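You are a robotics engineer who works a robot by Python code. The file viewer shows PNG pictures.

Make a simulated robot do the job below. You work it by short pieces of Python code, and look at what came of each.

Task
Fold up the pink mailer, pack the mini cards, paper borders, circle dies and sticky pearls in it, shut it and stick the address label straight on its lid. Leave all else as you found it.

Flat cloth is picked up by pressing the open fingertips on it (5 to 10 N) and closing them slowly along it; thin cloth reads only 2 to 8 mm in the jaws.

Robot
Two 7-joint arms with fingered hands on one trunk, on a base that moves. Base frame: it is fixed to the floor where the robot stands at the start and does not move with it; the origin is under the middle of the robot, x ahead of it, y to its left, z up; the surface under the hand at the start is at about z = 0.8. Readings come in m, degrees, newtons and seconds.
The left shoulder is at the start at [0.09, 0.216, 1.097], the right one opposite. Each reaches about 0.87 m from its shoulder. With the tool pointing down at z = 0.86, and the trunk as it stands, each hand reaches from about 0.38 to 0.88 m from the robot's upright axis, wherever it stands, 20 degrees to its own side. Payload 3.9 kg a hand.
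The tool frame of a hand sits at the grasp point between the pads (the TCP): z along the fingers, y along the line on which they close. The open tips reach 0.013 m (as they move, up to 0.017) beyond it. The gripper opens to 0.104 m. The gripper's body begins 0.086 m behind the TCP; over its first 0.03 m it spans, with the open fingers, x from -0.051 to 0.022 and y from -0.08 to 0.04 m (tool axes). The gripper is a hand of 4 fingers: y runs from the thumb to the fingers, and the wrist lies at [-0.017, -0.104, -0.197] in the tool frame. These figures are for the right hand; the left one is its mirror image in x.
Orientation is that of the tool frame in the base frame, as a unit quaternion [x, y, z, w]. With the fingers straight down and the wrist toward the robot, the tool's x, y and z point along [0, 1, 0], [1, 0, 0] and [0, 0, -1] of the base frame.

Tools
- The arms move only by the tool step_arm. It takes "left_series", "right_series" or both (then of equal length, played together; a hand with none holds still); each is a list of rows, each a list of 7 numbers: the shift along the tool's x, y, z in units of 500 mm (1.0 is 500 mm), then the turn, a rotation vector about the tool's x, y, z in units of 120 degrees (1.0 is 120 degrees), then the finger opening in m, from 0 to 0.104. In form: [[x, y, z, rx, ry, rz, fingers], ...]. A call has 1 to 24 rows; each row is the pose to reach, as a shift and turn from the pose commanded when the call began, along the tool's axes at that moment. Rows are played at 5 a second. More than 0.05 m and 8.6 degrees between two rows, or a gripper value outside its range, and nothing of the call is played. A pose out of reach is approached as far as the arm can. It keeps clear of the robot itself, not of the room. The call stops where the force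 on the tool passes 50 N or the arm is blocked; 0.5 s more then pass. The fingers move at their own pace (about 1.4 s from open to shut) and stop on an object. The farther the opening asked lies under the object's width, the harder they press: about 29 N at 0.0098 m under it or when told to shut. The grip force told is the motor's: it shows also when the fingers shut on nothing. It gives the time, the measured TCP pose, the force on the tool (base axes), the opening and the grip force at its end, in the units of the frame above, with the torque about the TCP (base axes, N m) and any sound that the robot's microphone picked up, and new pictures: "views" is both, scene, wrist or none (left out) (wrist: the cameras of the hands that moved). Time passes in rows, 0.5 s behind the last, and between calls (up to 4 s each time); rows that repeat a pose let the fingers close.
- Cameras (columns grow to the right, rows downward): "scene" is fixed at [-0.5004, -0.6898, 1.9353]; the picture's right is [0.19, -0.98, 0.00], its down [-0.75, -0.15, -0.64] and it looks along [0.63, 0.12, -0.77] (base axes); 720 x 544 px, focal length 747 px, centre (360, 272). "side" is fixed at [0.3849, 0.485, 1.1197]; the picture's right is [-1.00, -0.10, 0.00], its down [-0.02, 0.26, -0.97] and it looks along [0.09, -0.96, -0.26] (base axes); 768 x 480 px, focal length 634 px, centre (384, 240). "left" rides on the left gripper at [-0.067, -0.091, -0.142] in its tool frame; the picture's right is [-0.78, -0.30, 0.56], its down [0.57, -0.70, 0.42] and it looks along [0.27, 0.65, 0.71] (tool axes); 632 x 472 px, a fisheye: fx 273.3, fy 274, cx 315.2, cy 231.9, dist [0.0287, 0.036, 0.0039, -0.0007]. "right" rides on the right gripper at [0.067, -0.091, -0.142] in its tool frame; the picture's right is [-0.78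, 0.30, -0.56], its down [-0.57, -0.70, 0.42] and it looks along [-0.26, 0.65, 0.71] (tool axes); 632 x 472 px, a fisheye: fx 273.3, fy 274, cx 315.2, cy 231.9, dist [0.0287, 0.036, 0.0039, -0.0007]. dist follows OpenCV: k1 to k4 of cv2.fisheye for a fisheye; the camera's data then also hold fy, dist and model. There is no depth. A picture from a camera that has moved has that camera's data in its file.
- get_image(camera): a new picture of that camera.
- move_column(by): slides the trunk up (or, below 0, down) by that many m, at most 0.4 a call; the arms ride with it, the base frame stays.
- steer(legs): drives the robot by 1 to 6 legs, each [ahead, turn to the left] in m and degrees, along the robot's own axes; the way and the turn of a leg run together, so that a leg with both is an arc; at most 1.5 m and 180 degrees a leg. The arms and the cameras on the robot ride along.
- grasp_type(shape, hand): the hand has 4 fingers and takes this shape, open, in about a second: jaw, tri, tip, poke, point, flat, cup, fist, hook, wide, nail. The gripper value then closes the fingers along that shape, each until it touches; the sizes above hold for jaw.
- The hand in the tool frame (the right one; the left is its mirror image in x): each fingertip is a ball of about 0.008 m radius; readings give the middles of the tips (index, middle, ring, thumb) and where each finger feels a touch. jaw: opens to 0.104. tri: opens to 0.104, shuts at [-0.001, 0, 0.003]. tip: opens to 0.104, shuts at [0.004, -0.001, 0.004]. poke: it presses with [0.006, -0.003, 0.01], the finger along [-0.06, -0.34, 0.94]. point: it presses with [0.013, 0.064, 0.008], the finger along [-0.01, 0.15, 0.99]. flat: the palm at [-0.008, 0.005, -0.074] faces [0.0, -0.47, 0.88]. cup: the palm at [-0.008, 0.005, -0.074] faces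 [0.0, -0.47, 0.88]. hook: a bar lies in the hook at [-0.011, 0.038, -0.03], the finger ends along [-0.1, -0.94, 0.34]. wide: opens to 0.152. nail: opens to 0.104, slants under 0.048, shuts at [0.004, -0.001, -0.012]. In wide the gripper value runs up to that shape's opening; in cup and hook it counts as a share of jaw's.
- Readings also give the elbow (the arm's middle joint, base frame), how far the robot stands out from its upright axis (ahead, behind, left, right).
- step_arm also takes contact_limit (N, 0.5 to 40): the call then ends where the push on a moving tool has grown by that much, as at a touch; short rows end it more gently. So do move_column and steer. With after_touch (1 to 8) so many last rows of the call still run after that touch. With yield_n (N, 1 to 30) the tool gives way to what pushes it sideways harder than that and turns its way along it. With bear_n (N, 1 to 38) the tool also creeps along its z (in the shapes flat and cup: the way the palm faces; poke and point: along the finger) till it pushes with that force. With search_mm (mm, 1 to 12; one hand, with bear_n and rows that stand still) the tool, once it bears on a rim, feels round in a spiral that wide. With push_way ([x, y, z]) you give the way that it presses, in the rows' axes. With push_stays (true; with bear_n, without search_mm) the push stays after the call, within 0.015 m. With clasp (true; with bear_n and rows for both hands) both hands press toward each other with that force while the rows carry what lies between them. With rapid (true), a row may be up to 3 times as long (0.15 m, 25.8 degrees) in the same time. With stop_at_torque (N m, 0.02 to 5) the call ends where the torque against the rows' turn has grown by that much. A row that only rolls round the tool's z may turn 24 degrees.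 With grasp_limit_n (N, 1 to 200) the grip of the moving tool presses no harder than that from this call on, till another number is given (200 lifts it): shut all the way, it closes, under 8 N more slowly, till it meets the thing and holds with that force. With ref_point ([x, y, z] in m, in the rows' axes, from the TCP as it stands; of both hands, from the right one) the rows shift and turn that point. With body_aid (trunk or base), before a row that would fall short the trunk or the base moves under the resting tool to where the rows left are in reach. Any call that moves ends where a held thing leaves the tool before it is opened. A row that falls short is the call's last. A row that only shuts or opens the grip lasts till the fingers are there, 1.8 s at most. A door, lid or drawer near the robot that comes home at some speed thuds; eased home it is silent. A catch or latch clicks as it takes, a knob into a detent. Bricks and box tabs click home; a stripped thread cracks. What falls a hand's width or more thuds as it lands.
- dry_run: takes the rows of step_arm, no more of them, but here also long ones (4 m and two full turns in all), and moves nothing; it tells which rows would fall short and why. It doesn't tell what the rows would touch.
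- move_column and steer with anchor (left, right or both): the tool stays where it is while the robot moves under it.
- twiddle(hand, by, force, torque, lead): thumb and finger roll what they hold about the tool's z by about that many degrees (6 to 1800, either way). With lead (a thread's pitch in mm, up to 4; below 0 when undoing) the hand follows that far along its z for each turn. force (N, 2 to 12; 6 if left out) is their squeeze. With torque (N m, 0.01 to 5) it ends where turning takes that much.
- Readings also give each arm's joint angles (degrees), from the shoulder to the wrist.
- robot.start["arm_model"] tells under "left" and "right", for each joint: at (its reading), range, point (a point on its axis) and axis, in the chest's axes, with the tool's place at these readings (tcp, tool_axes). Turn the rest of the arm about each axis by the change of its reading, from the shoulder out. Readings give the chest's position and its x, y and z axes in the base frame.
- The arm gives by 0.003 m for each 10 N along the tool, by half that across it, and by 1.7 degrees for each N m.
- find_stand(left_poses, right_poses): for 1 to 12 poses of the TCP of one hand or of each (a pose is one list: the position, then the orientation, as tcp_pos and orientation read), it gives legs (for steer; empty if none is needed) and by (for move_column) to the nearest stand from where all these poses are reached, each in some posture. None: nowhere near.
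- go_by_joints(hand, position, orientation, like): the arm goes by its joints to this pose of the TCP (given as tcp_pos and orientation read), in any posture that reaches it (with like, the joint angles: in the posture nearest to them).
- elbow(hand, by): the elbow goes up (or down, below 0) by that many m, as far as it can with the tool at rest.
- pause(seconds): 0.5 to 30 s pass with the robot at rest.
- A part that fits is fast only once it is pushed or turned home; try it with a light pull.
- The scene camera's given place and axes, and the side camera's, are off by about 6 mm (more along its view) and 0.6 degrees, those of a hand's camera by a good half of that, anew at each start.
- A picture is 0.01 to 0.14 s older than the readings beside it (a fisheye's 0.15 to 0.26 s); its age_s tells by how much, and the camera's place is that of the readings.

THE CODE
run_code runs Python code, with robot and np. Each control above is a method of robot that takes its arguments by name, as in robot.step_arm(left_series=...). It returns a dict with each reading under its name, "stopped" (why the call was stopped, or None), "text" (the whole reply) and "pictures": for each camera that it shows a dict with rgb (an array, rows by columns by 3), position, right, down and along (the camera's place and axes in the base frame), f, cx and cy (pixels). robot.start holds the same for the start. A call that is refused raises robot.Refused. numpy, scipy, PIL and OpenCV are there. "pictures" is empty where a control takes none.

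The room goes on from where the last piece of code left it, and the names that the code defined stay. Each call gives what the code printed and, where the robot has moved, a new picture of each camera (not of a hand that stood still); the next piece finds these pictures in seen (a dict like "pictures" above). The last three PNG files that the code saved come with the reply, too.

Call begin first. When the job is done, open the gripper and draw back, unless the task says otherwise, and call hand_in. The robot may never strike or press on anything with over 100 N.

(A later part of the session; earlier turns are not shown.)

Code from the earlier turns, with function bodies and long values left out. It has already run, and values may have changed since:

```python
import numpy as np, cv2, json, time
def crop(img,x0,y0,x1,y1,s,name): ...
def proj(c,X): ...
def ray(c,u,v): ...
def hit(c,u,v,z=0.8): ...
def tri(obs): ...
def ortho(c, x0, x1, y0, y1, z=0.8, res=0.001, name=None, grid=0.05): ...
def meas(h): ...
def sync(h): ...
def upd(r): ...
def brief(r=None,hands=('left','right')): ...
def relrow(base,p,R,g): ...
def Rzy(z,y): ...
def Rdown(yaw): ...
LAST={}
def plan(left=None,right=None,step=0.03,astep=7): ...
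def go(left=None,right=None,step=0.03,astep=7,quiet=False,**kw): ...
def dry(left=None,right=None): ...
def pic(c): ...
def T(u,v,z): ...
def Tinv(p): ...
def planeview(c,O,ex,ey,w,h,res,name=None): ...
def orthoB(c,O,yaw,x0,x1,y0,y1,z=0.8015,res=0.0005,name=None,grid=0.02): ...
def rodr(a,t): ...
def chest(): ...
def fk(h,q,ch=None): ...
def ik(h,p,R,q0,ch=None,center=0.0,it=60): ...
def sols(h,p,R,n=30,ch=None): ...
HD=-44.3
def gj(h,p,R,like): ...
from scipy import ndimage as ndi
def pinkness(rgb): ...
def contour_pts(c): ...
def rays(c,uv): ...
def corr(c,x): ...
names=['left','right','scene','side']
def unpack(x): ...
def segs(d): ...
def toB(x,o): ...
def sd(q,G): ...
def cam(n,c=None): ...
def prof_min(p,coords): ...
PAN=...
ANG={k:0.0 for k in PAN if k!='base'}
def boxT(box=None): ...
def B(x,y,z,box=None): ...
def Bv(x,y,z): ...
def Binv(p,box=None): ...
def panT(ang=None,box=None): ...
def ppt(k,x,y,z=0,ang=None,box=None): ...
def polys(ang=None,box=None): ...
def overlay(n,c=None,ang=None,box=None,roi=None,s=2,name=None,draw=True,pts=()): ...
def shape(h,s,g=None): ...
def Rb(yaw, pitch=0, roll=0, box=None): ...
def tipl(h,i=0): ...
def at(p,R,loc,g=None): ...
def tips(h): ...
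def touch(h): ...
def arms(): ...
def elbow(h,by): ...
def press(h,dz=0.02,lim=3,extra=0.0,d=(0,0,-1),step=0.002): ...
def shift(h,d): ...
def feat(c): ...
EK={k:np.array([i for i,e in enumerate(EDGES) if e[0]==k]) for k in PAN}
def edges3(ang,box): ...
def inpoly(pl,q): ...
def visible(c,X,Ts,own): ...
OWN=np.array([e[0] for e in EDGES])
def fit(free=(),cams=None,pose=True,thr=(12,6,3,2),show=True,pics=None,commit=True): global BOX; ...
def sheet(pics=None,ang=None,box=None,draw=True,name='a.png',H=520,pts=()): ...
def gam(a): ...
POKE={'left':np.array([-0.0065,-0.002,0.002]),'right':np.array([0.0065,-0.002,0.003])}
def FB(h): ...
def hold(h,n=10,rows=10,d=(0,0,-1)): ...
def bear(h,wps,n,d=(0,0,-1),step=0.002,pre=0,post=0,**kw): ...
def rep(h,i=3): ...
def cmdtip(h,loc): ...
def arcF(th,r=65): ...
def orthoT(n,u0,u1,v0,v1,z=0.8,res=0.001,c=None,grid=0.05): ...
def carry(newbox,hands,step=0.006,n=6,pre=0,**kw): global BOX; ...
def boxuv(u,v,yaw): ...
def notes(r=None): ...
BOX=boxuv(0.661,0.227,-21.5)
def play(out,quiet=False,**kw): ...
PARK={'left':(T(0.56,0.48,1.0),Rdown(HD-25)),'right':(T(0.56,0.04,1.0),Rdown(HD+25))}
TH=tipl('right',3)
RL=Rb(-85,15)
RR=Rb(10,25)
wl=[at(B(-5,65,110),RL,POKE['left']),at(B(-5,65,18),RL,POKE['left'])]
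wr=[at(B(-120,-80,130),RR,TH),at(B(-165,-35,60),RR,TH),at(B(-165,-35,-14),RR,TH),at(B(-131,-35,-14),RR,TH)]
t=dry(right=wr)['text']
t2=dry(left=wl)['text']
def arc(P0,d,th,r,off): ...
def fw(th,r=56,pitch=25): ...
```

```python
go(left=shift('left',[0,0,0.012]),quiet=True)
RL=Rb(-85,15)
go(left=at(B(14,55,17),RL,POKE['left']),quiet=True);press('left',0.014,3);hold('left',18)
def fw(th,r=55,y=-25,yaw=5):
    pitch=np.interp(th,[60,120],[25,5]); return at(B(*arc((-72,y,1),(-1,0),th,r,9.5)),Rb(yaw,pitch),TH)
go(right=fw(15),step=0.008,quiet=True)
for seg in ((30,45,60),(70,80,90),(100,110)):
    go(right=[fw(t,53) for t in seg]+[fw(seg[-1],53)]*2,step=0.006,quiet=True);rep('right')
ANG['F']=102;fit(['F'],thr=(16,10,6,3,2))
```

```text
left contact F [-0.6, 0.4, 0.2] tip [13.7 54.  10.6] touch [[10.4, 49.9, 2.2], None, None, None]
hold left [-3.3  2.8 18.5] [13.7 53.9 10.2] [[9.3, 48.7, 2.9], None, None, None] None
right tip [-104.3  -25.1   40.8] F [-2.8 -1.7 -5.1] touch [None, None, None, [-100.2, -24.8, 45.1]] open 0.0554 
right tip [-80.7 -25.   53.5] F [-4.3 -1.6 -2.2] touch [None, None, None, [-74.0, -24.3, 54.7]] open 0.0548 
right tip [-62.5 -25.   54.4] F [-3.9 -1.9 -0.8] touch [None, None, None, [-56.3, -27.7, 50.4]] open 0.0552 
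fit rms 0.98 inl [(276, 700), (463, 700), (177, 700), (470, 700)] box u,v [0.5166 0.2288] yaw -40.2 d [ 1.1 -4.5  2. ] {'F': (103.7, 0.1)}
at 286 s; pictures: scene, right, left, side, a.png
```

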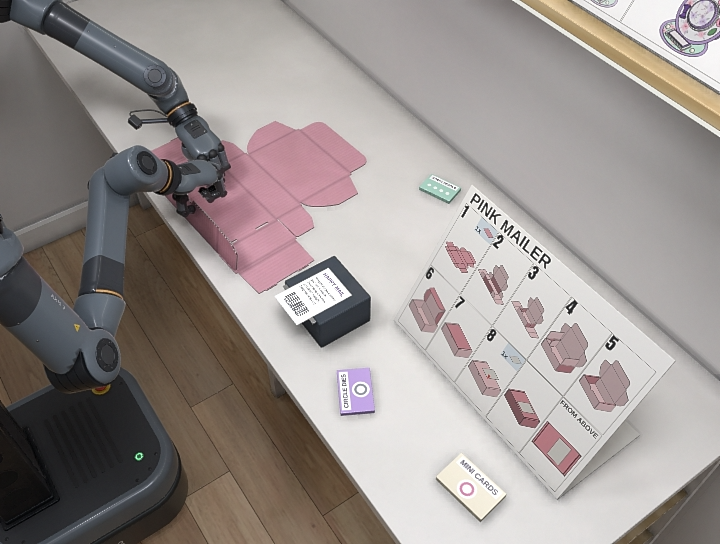

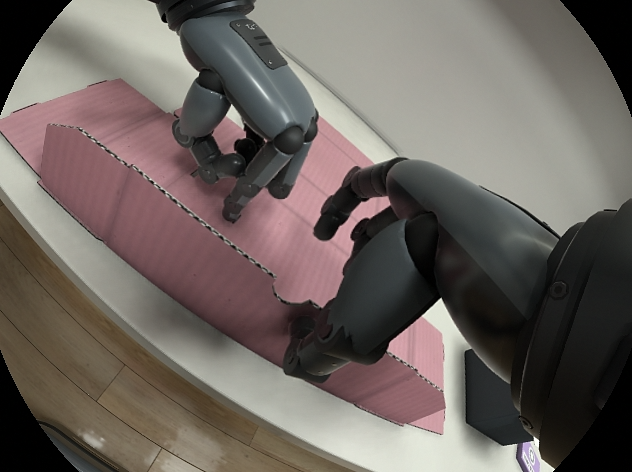

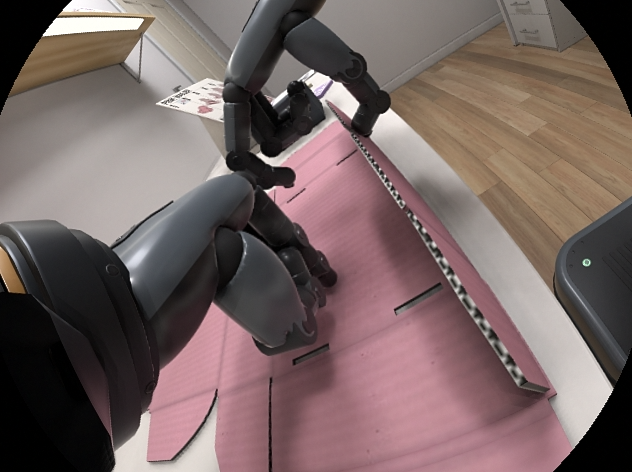

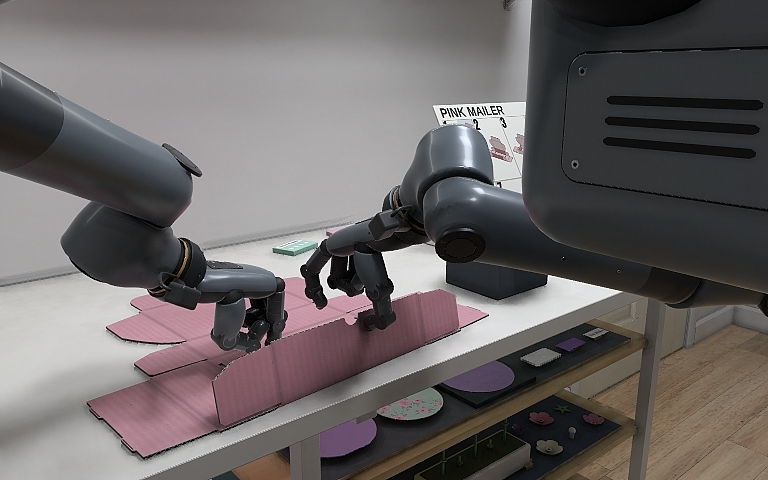

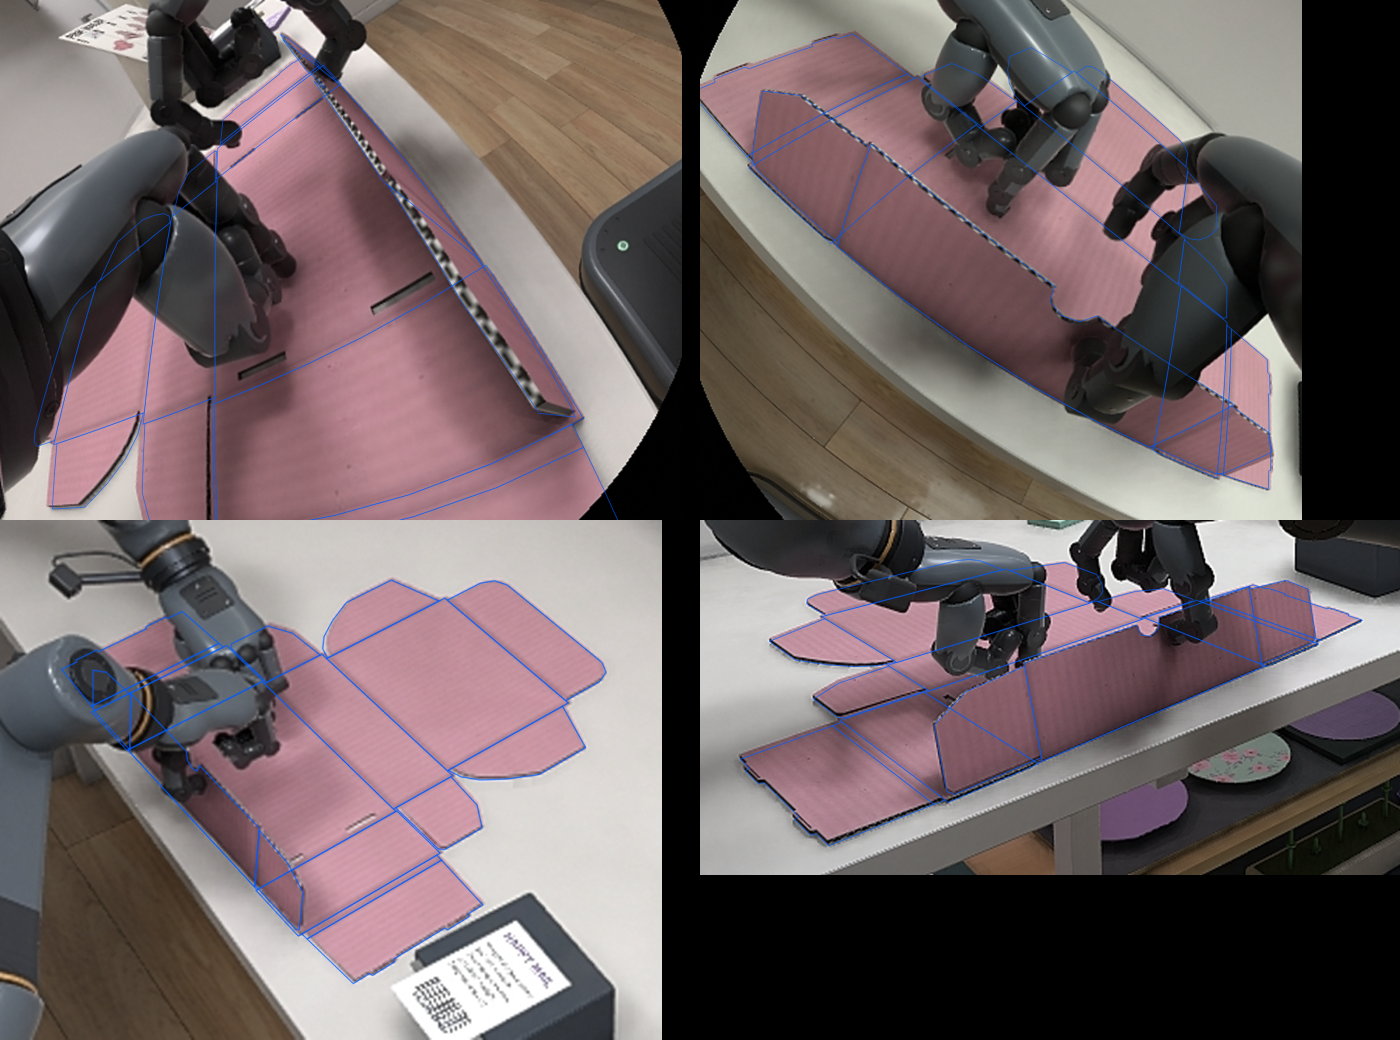

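```python
go(right=[fw(t,52,y=-28) for t in (112,118,118,118)],step=0.006,quiet=True);rep('right')
ANG['F']=114;fit(['F'],thr=(10,6,3,2),show=False)
go(right=[fw(t,52,y=-28) for t in (105,90,75,62)],step=0.008,quiet=True);rep('right')
ANG['F']=85;fit(['F'],thr=(20,10,6,3,2),show=False)
```

```text
right tip [-56.3 -24.4  52.9] F [-4.4  0.9  1.3] touch [None, None, None, [-51.8, -29.8, 45.2]] open 0.0552 
fit rms 0.86 inl [(243, 700), (416, 700), (192, 700), (561, 700)] box u,v [0.5205 0.2279] yaw -39.5 d [ 2.1 -3.4  0.7] {'F': (110.1, 0.1)}
right tip [-103.6  -26.6   43.6] F [ 0.2 -0.2  0.3] touch None open 0.055 
fit rms 0.93 inl [(377, 700), (322, 700), (186, 700), (355, 700)] box u,v [0.5207 0.2271] yaw -39.5 d [-0.4 -0.7 -0. ] {'F': (72.1, 0.1)}
at 291 s; pictures: scene, right, side
```

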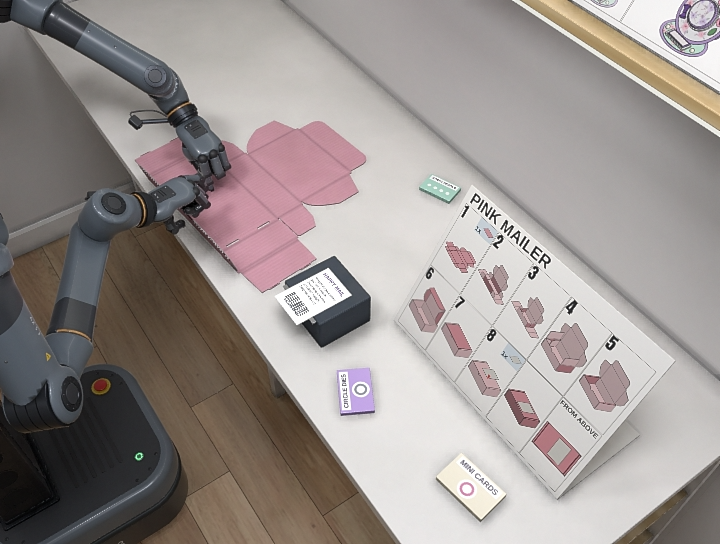

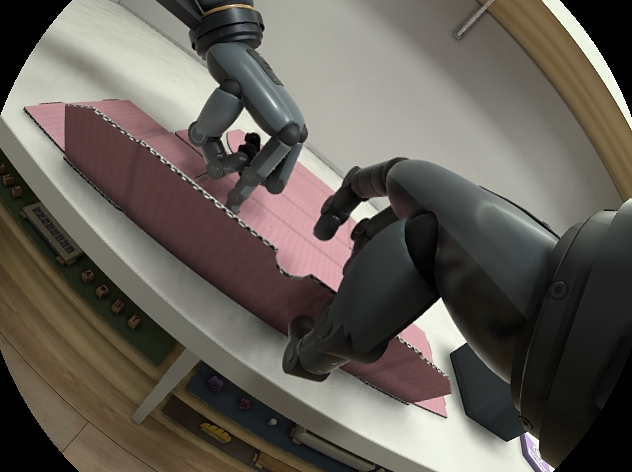

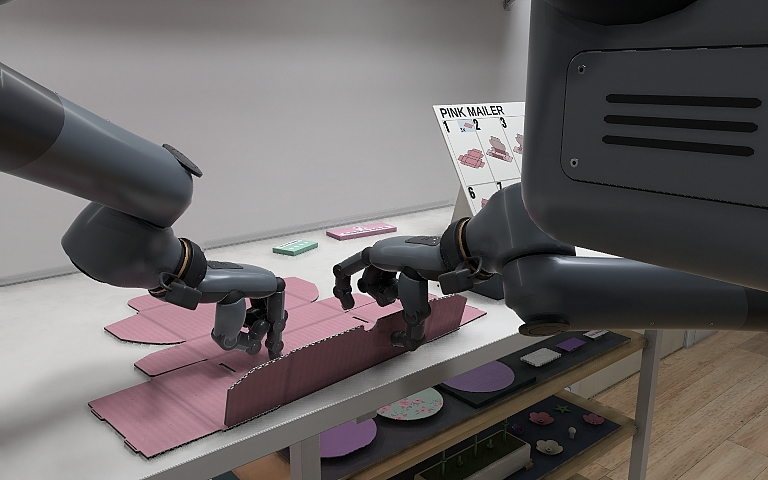

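```python
go(right=[fw(t,55,y=-28) for t in (75,90,105,115,125,132,138,138,138)],step=0.007,quiet=True);rep('right')
ANG['F']=130;fit(['F'],thr=(16,10,6,3,2),show=False)
go(right=[fw(t,55,y=-28) for t in (125,110,95,80,72)],step=0.008,quiet=True);rep('right')
ANG['F']=88;fit(['F'],thr=(20,10,6,3,2),show=False)
```

```text
right tip [-39.4 -28.6  46.6] F [-9.5 -0.2  4.5] touch [None, None, None, [-35.2, -34.1, 37.5]] open 0.0553 
fit rms 0.84 inl [(288, 700), (431, 700), (183, 700), (468, 700)] box u,v [0.5196 0.2259] yaw -38.9 d [-1.6 -0.1  0.6] {'F': (137.2, 0.2)}
right tip [-95.6 -30.7  49.5] F [ 0.3  0.8 -0.2] touch None open 0.055 
fit rms 0.95 inl [(260, 700), (381, 700), (177, 700), (384, 700)] box u,v [0.5215 0.2287] yaw -39.6 d [ 3.3  0.6 -0.6] {'F': (79.3, 0.1)}
at 296 s; pictures: scene, right, side
```

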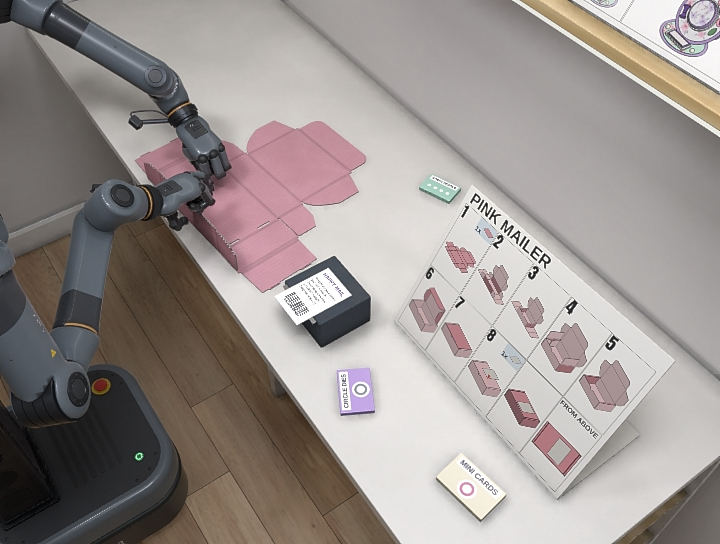

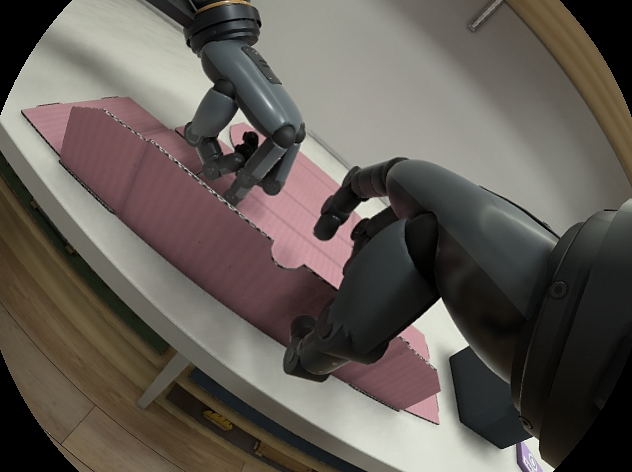

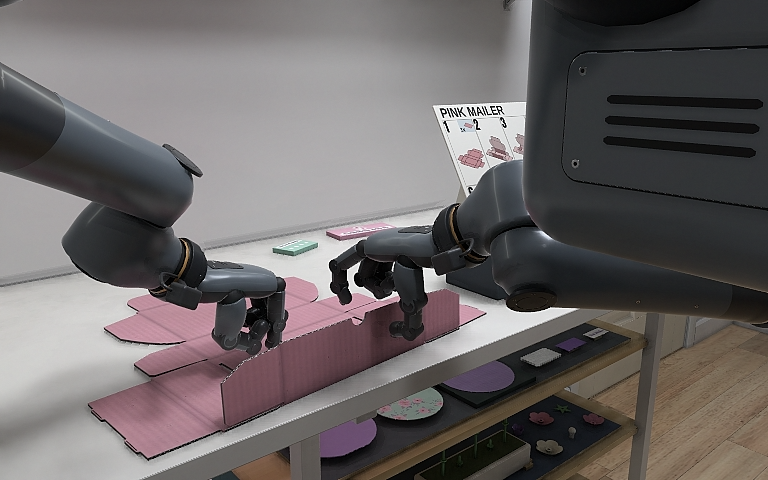

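```python
go(right=[fw(t,55,y=-28) for t in (80,95,110,118,118,118)],step=0.007,quiet=True);rep('right')
for t in (124,129,134):
    go(right=[fw(t,55,y=-28)]*4,step=0.007,quiet=True);rep('right')
    ANG['F']=t-5;fit(['F'],thr=(10,6,3,2),show=(t==134),cams=['left','right','side'])
for i in range(3):
    r=upd(robot.pause(seconds=6));print(FB('right'),FB('left'))
go(right=[fw(t,55,y=-28) for t in (125,110,95,80,72)],step=0.008,quiet=True);rep('right')
ANG['F']=83;fit(['F'],thr=(20,10,6,3,2),show=False)
```

```text
right tip [-54.7 -27.9  53.7] F [-3.1  0.7  0. ] touch [None, None, None, [-49.4, -33.2, 44.9]] open 0.055 
right tip [-48.3 -28.7  51.7] F [-3.3 -0.1  0.3] touch [None, None, None, [-42.9, -33.5, 43.4]] open 0.055 
fit rms 0.92 inl [(339, 700), (508, 700), (545, 700)] box u,v [0.5197 0.2264] yaw -39.1 d [-2.9 -0.4  0.5] {'F': (127.2, 0.1)}
right tip [-44.1 -27.5  49.1] F [-2.2  1.   1.7] touch [None, None, None, [-39.4, -31.7, 39.4]] open 0.0548 
fit rms 0.91 inl [(264, 700), (490, 700), (551, 700)] box u,v [0.5201 0.2265] yaw -39.3 d [ 0.4 -0.2 -0.2] {'F': (130.2, 0.1)}
right tip [-41.1 -27.1  48.8] F [-4.5  0.9  1.7] touch [None, None, None, [-35.6, -32.7, 39.0]] open 0.055 
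fit rms 0.85 inl [(343, 700), (630, 700), (539, 700)] box u,v [0.5194 0.2267] yaw -39.2 d [-0.4  0.6  0. ] {'F': (135.6, 0.1)}
[-4.4 -0.6  1.3] [ 2.9  1.3 18.5]
[-2.5 -0.4  3.4] [ 2.6  1.4 18.9]
[-2.4  0.6  2.9] [ 2.2  0.6 18.5]
right tip [-96.5 -27.3  50.5] F [-1.1 -0.9 -1.3] touch None open 0.0548 
fit rms 0.95 inl [(243, 700), (517, 700), (172, 700), (394, 700)] box u,v [0.5182 0.2284] yaw -39.5 d [ 0.3  2.  -0.3] {'F': (83.2, 0.1)}
at 322 s; pictures: scene, side, a.png
```

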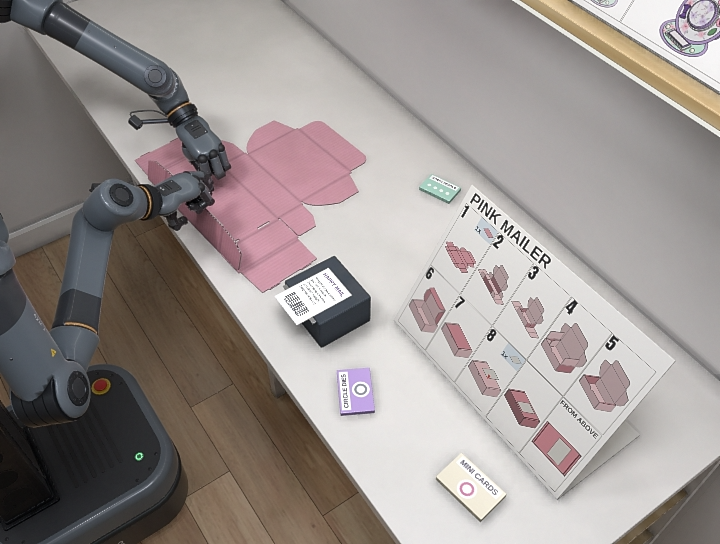

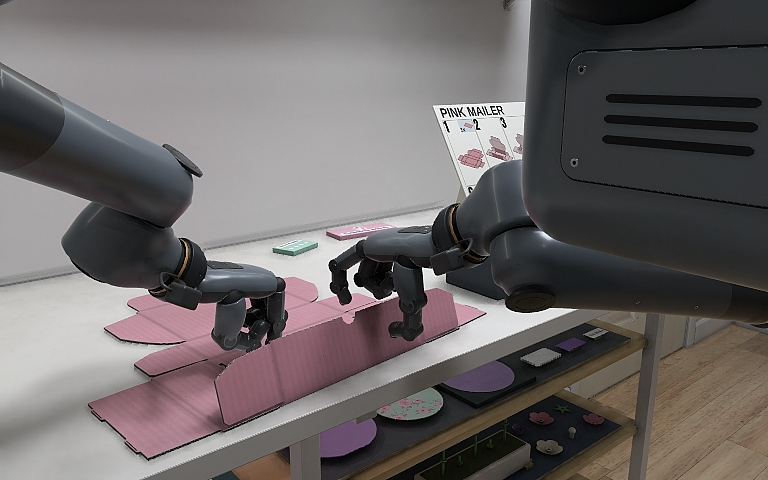

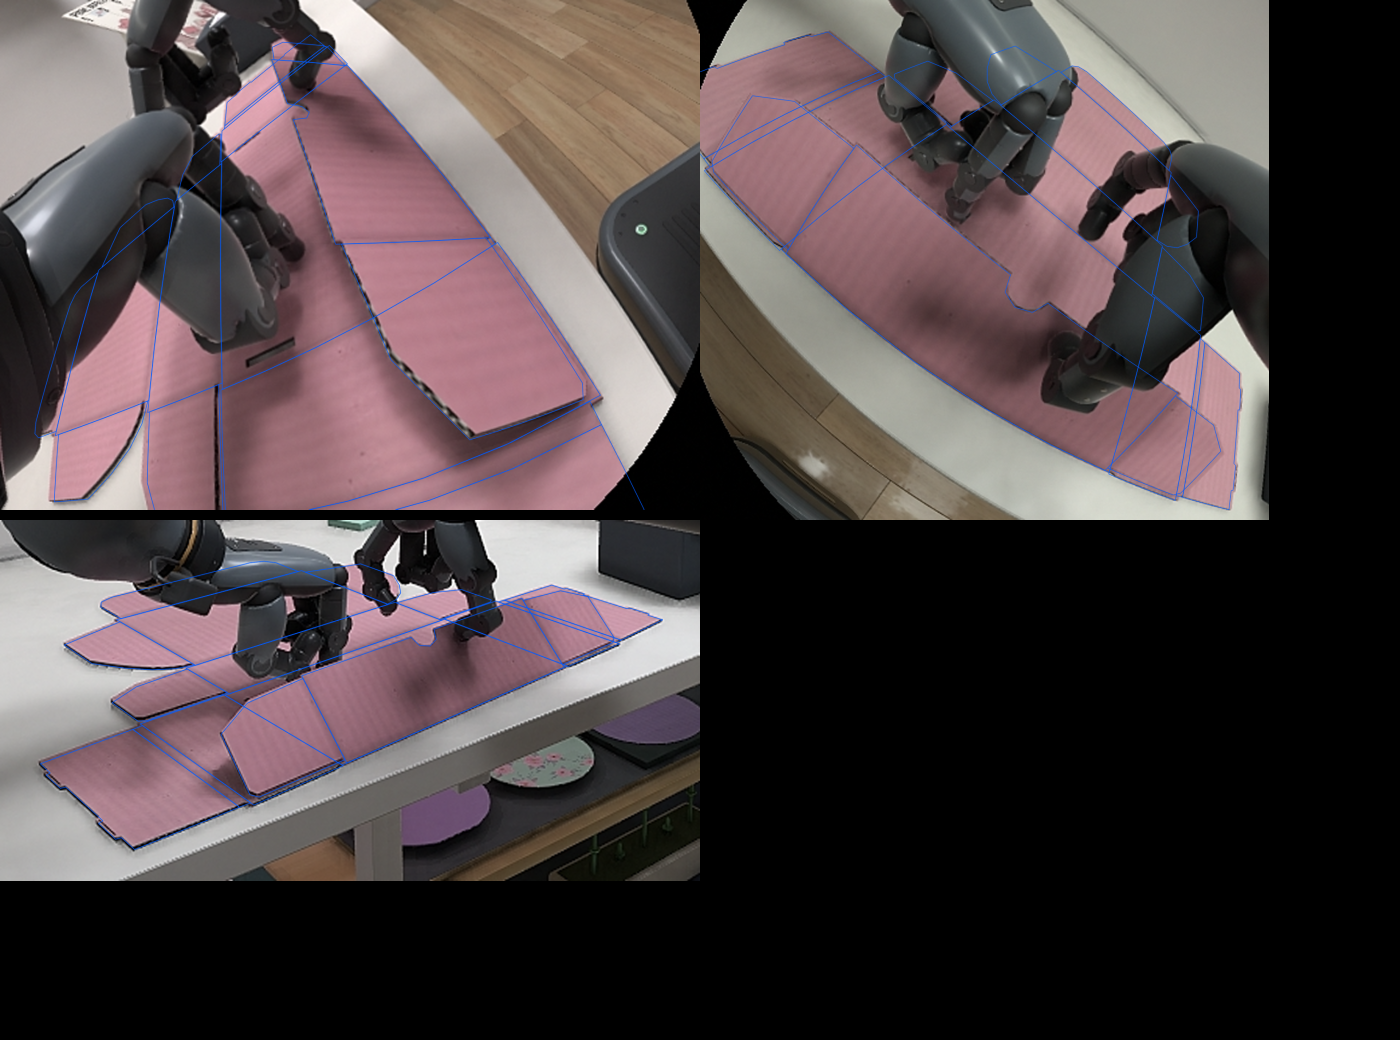

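```python
go(right=[fw(t,55,y=-28) for t in (80,95,110,120,128,133,133,133)],step=0.007,quiet=True);rep('right')
t0=time.time()
for i in range(2):
    r=upd(robot.pause(seconds=30));print(FB('right'),FB('left'),time.time()-t0)
go(right=[fw(t,55,y=-28) for t in (125,110,95,80,72)],step=0.008,quiet=True);rep('right')
ANG['F']=85;fit(['F','eFL','eFR'],thr=(20,10,6,3,2),show=False)
robot.pause(seconds=20)
fit(['F','eFL','eFR'],thr=(10,6,3,2),show=True)
```

```text
right tip [-40.7 -29.2  47.9] F [-2.9  0.8  1.3] touch [None, None, None, [-36.4, -33.3, 39.4]] open 0.0548 
[-2.8  0.1  2.3] [ 2.2  1.3 18.6] 29.254804134368896
[-1.6  0.7  1.7] [ 1.7  1.  19.2] 63.754056215286255
right tip [-97.6 -28.9  49.7] F [ 0.6 -0.1  0.3] touch None open 0.0552 
fit rms 1.04 inl [(274, 700), (350, 700), (182, 700), (416, 700)] box u,v [0.5187 0.2279] yaw -39.4 d [ 0.1 -0.7  0.1] {'F': (84.1, 0.1), 'eFL': (-1.2, 0.1), 'eFR': (10.8, 0.4)}
fit rms 0.91 inl [(315, 700), (407, 700), (191, 700), (411, 700)] box u,v [0.519  0.2272] yaw -39.3 d [-0.3 -0.7  0.1] {'F': (84.1, 0.1), 'eFL': (-1.1, 0.1), 'eFR': (11.9, 0.3)}
at 407 s; pictures: scene, right, side, a.png
```

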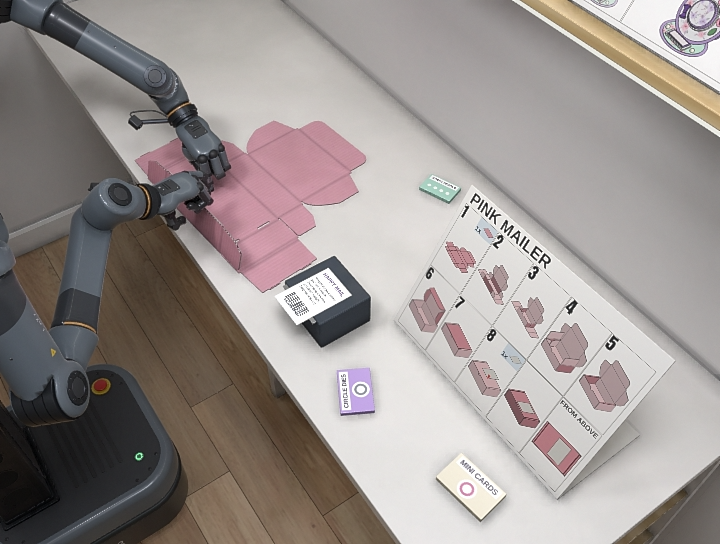

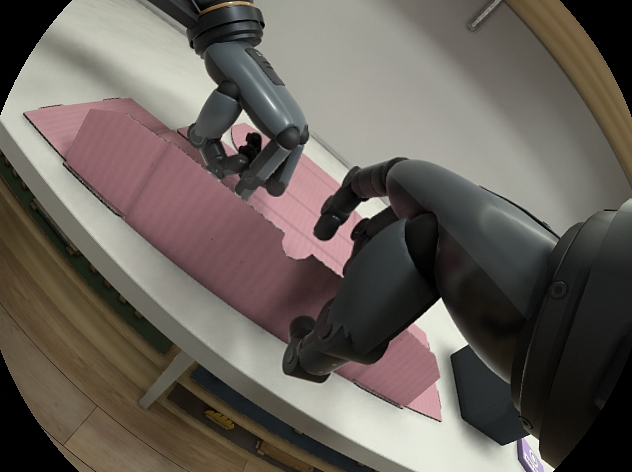

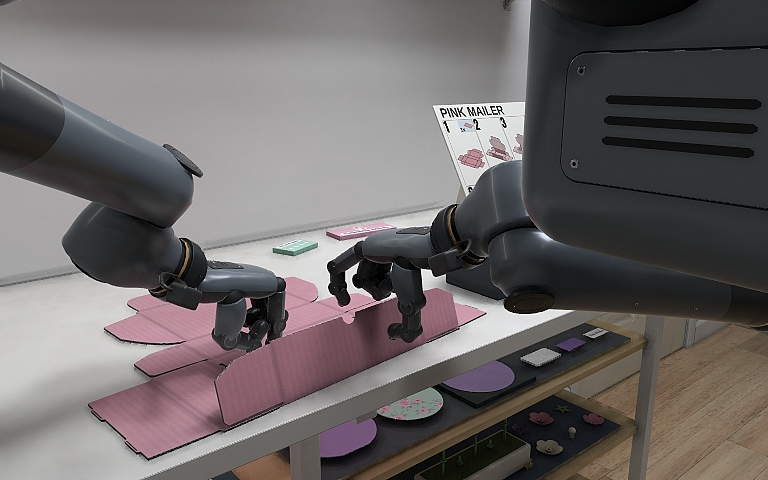

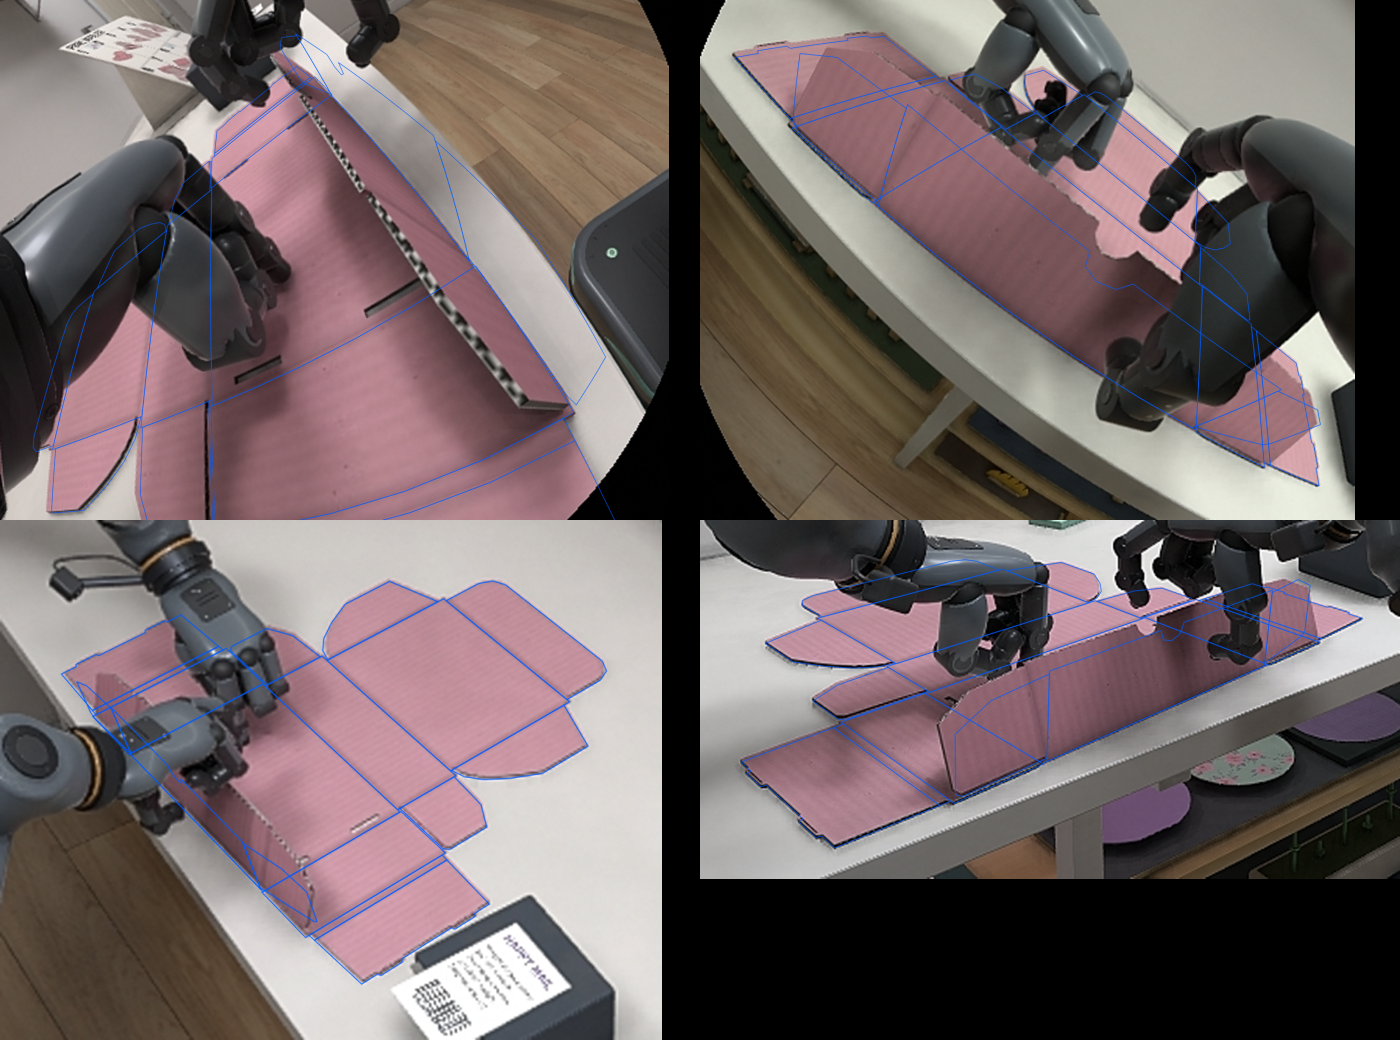

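```python
def gradimg(c):
    rgb=np.asarray(c['rgb']).astype(float);k=pinkness(rgb);lum=rgb.mean(2)
    L=np.log(rgb[...,1]+15)
    near=ndi.binary_dilation((k>0.045)&(lum>45),iterations=2)
    robotm=ndi.binary_dilation(ndi.binary_opening((k<0.035)&(lum<100),iterations=2),iterations=3)
    out=[]
    for im,w in ((L,1.0),(k,4.0)):
        gy,gx=np.gradient(ndi.gaussian_filter(im,0.6));out.append((gx*w,gy*w))
    m=near&~robotm
    Jxx=sum(a*a for a,b in out)*m;Jyy=sum(b*b for a,b in out)*m;Jxy=sum(a*b for a,b in out)*m
    return [ndi.gaussian_filter(J,0.9) for J in (Jxx,Jxy,Jyy)]
def desc(k): return [k]+[x for c_ in PAN if PAN[c_][0]==k for x in desc(c_)]
def escore(D,ang,box,keys):
    A,Bq,Ts=edges3(ang,box);ix=np.concatenate([EK[k] for k in keys]);A=A[ix];Bq=Bq[ix];s=0
    ts=(np.arange(5)+0.5)/5
    for c,J in D:
        vis=visible(c,(A+Bq)/2,Ts,OWN[ix])&(((A+Bq)/2-c['position'])@c['along']>0.01)
        a=proj(c,A[vis]);b=proj(c,Bq[vis]);t=b-a;L=np.linalg.norm(t,axis=1)+1e-9;n=np.stack([-t[:,1],t[:,0]],1)/L[:,None]
        p=a[:,None]+t[:,None]*ts[None,:,None];co=[p[...,1].ravel(),p[...,0].ravel()]
        Jv=[ndi.map_coordinates(j,co,order=1,cval=0).reshape(-1,5) for j in J]
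        e=np.sqrt(np.maximum(0,Jv[0]*n[:,:1]**2+2*Jv[1]*n[:,:1]*n[:,1:]+Jv[2]*n[:,1:]**2))
        s+=(np.minimum(e,0.08).mean(1)*np.minimum(L,40)).sum()
    return s
def grab(cams=None):
    LAST['pics']={n:pic(n) for n in (cams or names)};LAST['D']=None;return LAST['pics']
def getD():
    if LAST.get('D') is None or LAST.get('Dsrc') is not LAST['pics']:
        LAST['D']=[(cam(n.rstrip('0123456789'),c),gradimg(c)) for n,c in LAST['pics'].items()];LAST['Dsrc']=LAST['pics']
    return LAST['D']
def scan(k,lo,hi,step=1.5,keys=None,commit=True):
    D=getD();th=np.arange(lo,hi+1e-6,step);s=np.array([escore(D,{k:t},BOX,keys or desc(k)) for t in th])
    pk=[i for i in range(len(s)) if s[i]==s[max(0,i-2):i+3].max()];pk=sorted(pk,key=lambda i:-s[i])[:3]
    print('scan',k,[(float(th[i].round(1)),float(s[i].round(1))) for i in pk],'median %.1f'%np.median(s))
    if commit: ANG[k]=float(th[pk[0]])
def scanpose(rng_=12,yr=3,keys=None):
    global BOX
    from scipy.optimize import minimize
    D=getD();keys=keys or list(PAN);best=[]
    f=lambda y:-escore(D,{},[BOX[0]+y[0]/1000,BOX[1]+y[1]/1000,BOX[2]+y[2]],keys)
    for dx in np.arange(-rng_,rng_+.1,rng_/3):
        for dy in np.arange(-rng_,rng_+.1,rng_/3):
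            for da in np.arange(-yr,yr+.1,yr/2): best.append((f([dx,dy,da]),dx,dy,da))
    best.sort();rs=[minimize(f,np.array(b[1:]),method='Nelder-Mead',options=dict(initial_simplex=np.array(b[1:])+np.vstack([np.zeros(3),np.diag([2,2,.7])]),xatol=.2,fatol=.1,maxfev=60)) for b in best[:4]]
    r=min(rs,key=lambda r:r.fun);y=r.x;BOX=[BOX[0]+y[0]/1000,BOX[1]+y[1]/1000,BOX[2]+y[2]]
    print('scanpose d',y.round(1),'score',[round(-r.fun) for r in rs],'u,v',Tinv([BOX[0],BOX[1],0])[:2].round(4),'yaw %.1f'%BOX[2])
ANG['eFL']=ANG['eFR']=0
t0=time.time();scan('F',60,140);print(time.time()-t0)
fit(['F'],thr=(4,3,2),pics=LAST['pics'],show=False)
```

```text
scan F [(108.0, 188.7), (132.0, 132.8), (72.0, 117.4)] median 131.4
0.950005054473877
fit rms 0.87 inl [(325, 700), (441, 700), (195, 700), (456, 700)] box u,v [0.5188 0.2268] yaw -39.3 d [-0.4 -0.2  0. ] {'F': (108.4, 0.1)}
at 407 s; pictures: none, as the robot has not moved
```

```python
IX=tipl('right',0);print(IX,tips('right'))
def fwi(th,r=55,y=-35): return at(B(*arc((-72,y,1),(-1,0),th,r,-7.5)),Rb(5,5),IX)
go(right=[at(B(-32,-35,56),Rb(5,10),IX)]+[fwi(t) for t in (110,100,90,80,70,64,64)],step=0.007,quiet=True);rep('right',0)
grab();scan('F',50,100)
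go(right=[fwi(t) for t in (75,90,105,115)],step=0.008,quiet=True);rep('right',0)
grab();scan('F',70,120);fit(['F'],thr=(4,3,2),pics=LAST['pics'],show=False)
```

```text
[ 0.0097  0.0342 -0.0068] [[-33.1 -11.3  73.6]
 [-79.8 -36.8  97.2]
 [-85.3 -55.9 103. ]
 [-98.1 -26.8  49.7]]
right tip [-89.1 -34.5  54.4] F [ 2.5 -0.3  0. ] touch [[-94.5, -33.9, 51.5], None, None, None] open 0.055 
scan F [(65.0, 127.1), (98.0, 84.5), (92.0, 76.5)] median 74.4
right tip [-40.6 -34.4  54. ] F [ 0.2 -0.2  9.1] touch [None, [-69.3, -57.9, 66.5], None, None] open 0.0549 
scan F [(92.5, 177.0), (71.5, 105.0)] median 118.3
fit rms 0.81 inl [(258, 700), (528, 700), (208, 700), (467, 700)] box u,v [0.5205 0.2275] yaw -39.4 d [ 1.7 -0.7 -0.1] {'F': (89.4, 0.1)}
at 413 s; pictures: scene, right, side
```

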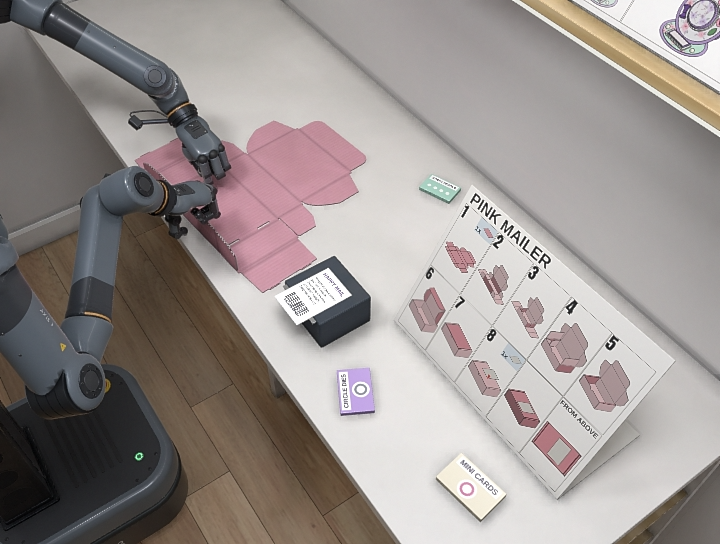

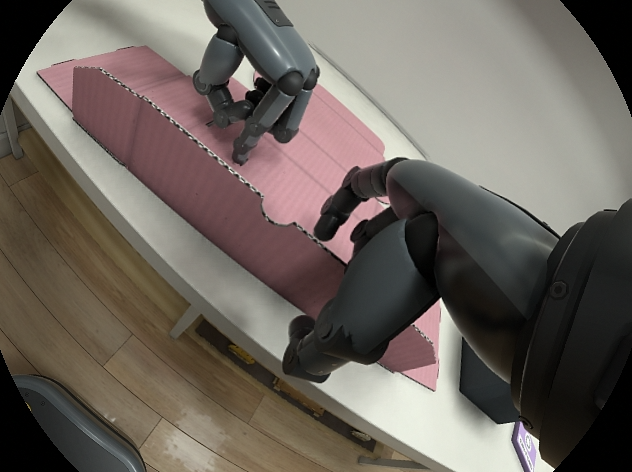

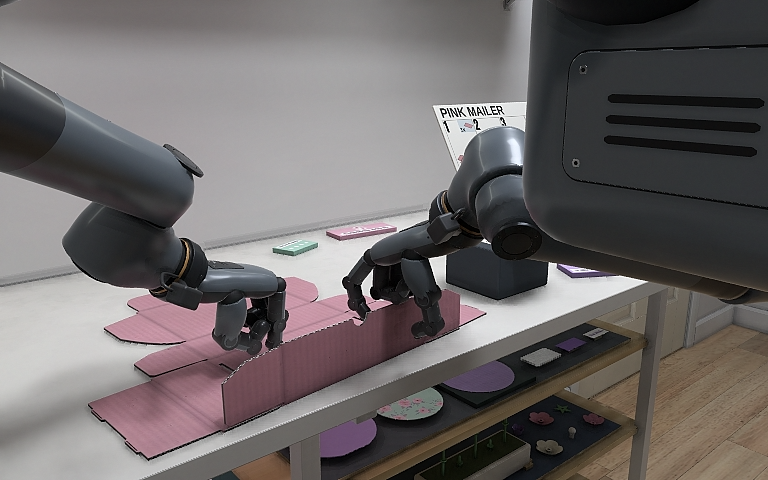

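```python
go(right=shift('right',[0,0,0.06]),left=shift('left',[0,0,0.10]),quiet=True)
go(left=PARK['left'],right=PARK['right'],quiet=True)
shape('right','jaw',0.05);shape('left','flat')
grab();scan('F',70,120);fit(['F'],thr=(4,3,2),pics=LAST['pics'],show=True)
arms()
```

```text
right jaw [[0.0101, 0.032, 0.0036], [-0.0115, 0.0336, 0.0042], [-0.0319, 0.0326, 0.0002], [0.0004, -0.0341, 0.0031]] 0.0503
left flat [[-0.016, 0.0954, -0.0236], [0.0112, 0.0986, -0.0131], [0.0375, 0.0892, -0.0158], [-0.0433, 0.0526, -0.0447]] 0.0001
scan F [(92.5, 180.4), (109.0, 119.9), (70.0, 103.1)] median 118.1
fit rms 0.71 inl [(408, 700), (466, 700), (169, 700), (448, 700)] box u,v [0.5201 0.227 ] yaw -39.3 d [-0.7 -0.1  0.1] {'F': (90.4, 0.1)}
left [24.5, 74.8, -24.8, 125.0, 63.9, -62.8, 25.7] elbow [0.179 0.725 1.146]
right [21.3, 40.1, -13.1, 123.7, 43.7, -88.1, 15.7] elbow [ 0.207 -0.156  1.014]
chest z 1.208
at 421 s; pictures: scene, right, left, side, a.png
```

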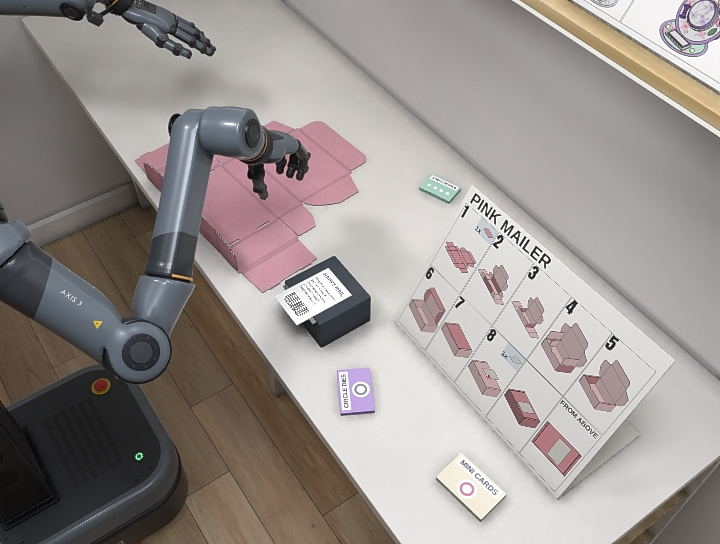

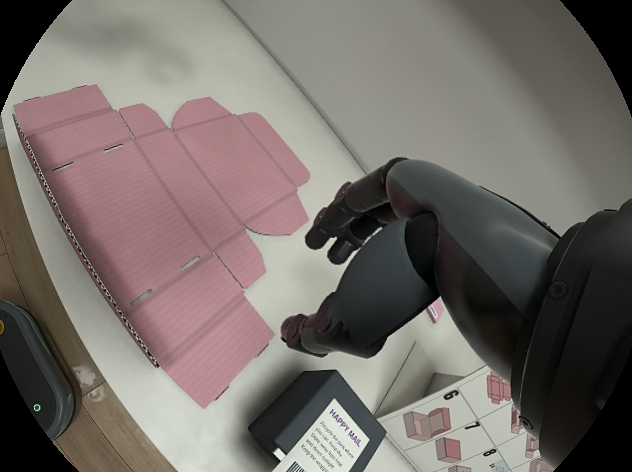

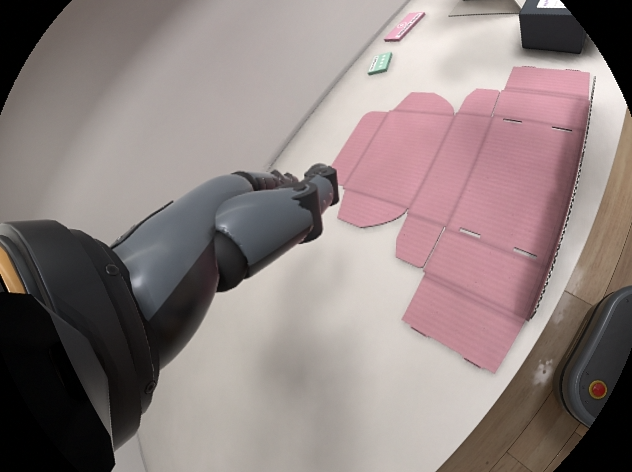

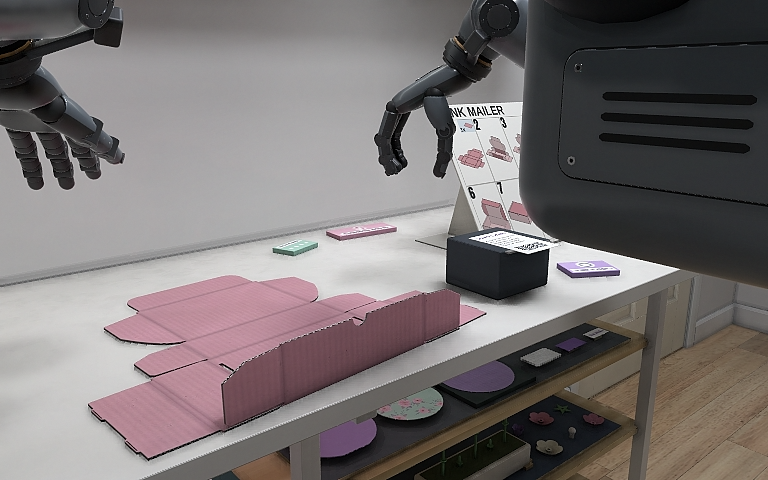

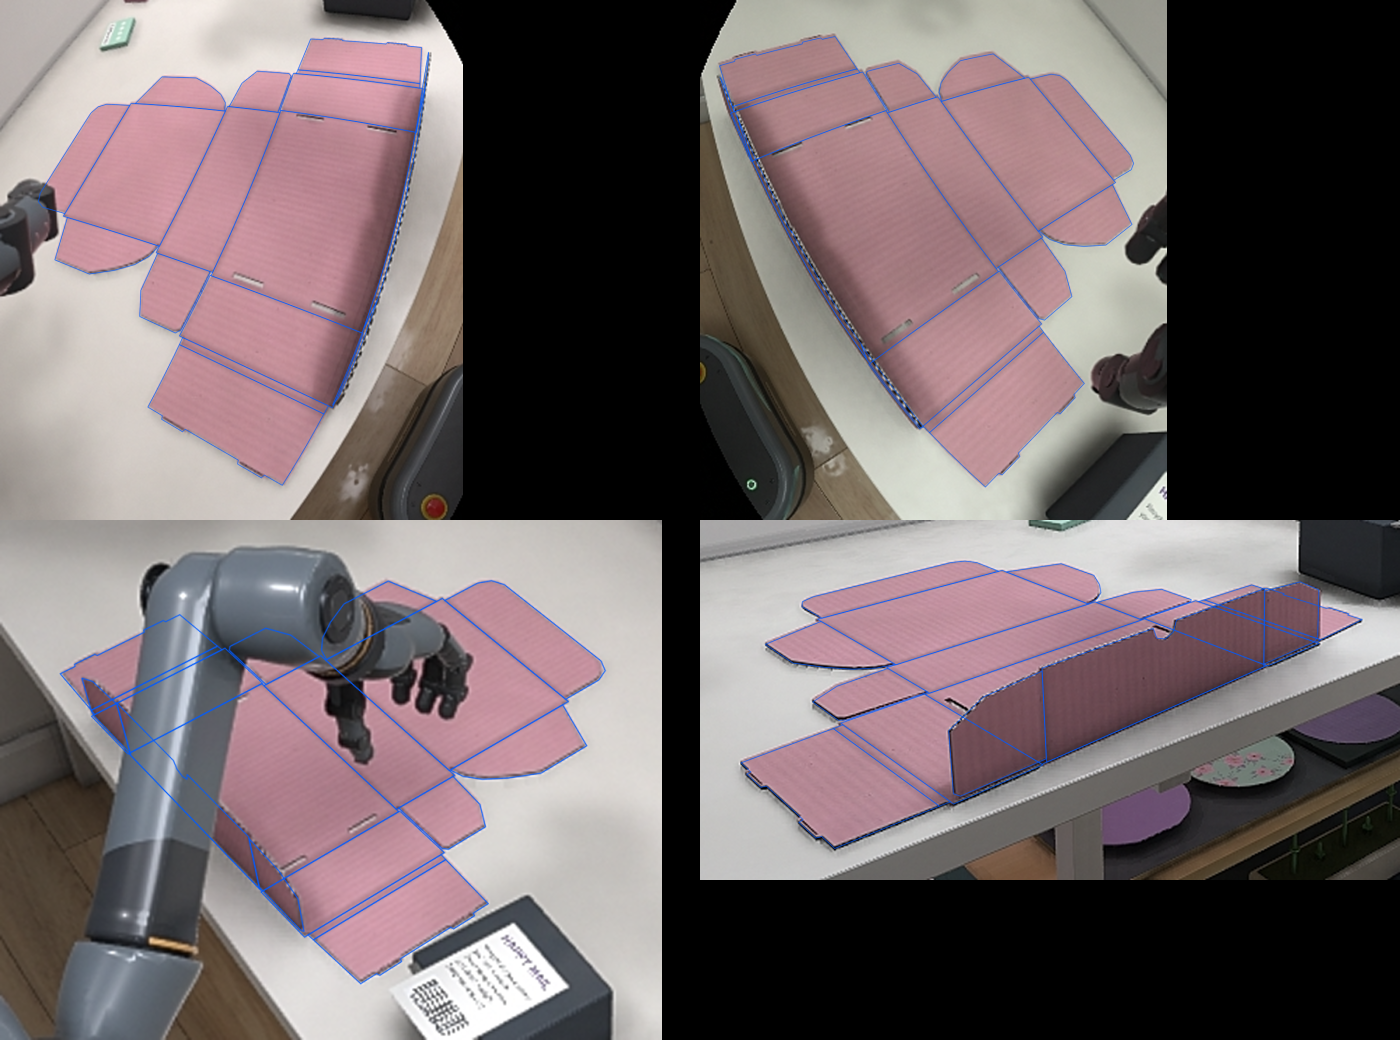

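```python
ANG['F']=91
RR=Rb(0,4)
wr=[(B(-72,30,130),RR,0.045),(B(-72,45,100),RR,0.04),(B(-72,45,42),RR,0.04)]
print(dry(right=wr)['text'][:100])
go(right=wr[:2],quiet=True);go(right=wr[2:],step=0.015,quiet=True);print(tips('right'),touch('right'))
go(right=[(None,None,0.0)]*4,grasp_limit_n=18);print(tips('right'),touch('right'))
carry(boxuv(0.575,0.235,-24),['right'],step=0.008)
grab();scanpose(15,6);fit(['F'],thr=(4,3,2),pics=LAST['pics'])
```

```text
every row is in reach
right fingertips at the last pose, as now bent (base frame): [[0.535, -0.132, 
[[-42.5  55.6  39.7]
 [-42.1  35.5  39.2]
 [-42.8  14.7  43.3]
 [-98.1  46.3  36.8]] None
right p [ 0.5061 -0.1203  0.8416] F [-0.2, -0.9, 0.0] T [-0.01, 0.0, 0.05] open 0.0 gf 18.0
[[-64.9  52.8  37.9]
 [-65.   36.7  36.7]
 [-66.8  16.6  40.8]
 [-78.2  46.8  39. ]] [[-69.4, 53.9, 38.4], [-70.7, 35.9, 38.5], [-71.2, 17.1, 40.6], [-73.2, 47.4, 40.0]]
right p [ 0.5278 -0.1613  0.8436] F [0.0, 0.6, -0.1] T [0.02, 0.0, 0.01] open 0.0 gf 17.6
scanpose d [-10.7  -4.2  -7.8] score [690, 690, 690, 690] u,v [0.5703 0.2245] yaw -31.8
fit rms 0.74 inl [(361, 700), (488, 700), (188, 700), (513, 700)] box u,v [0.5717 0.2233] yaw -31.7 d [ 0.2 -1.9  0.1] {'F': (89.1, 0.1)}
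at 431 s; pictures: scene, right, left, side, a.png
```

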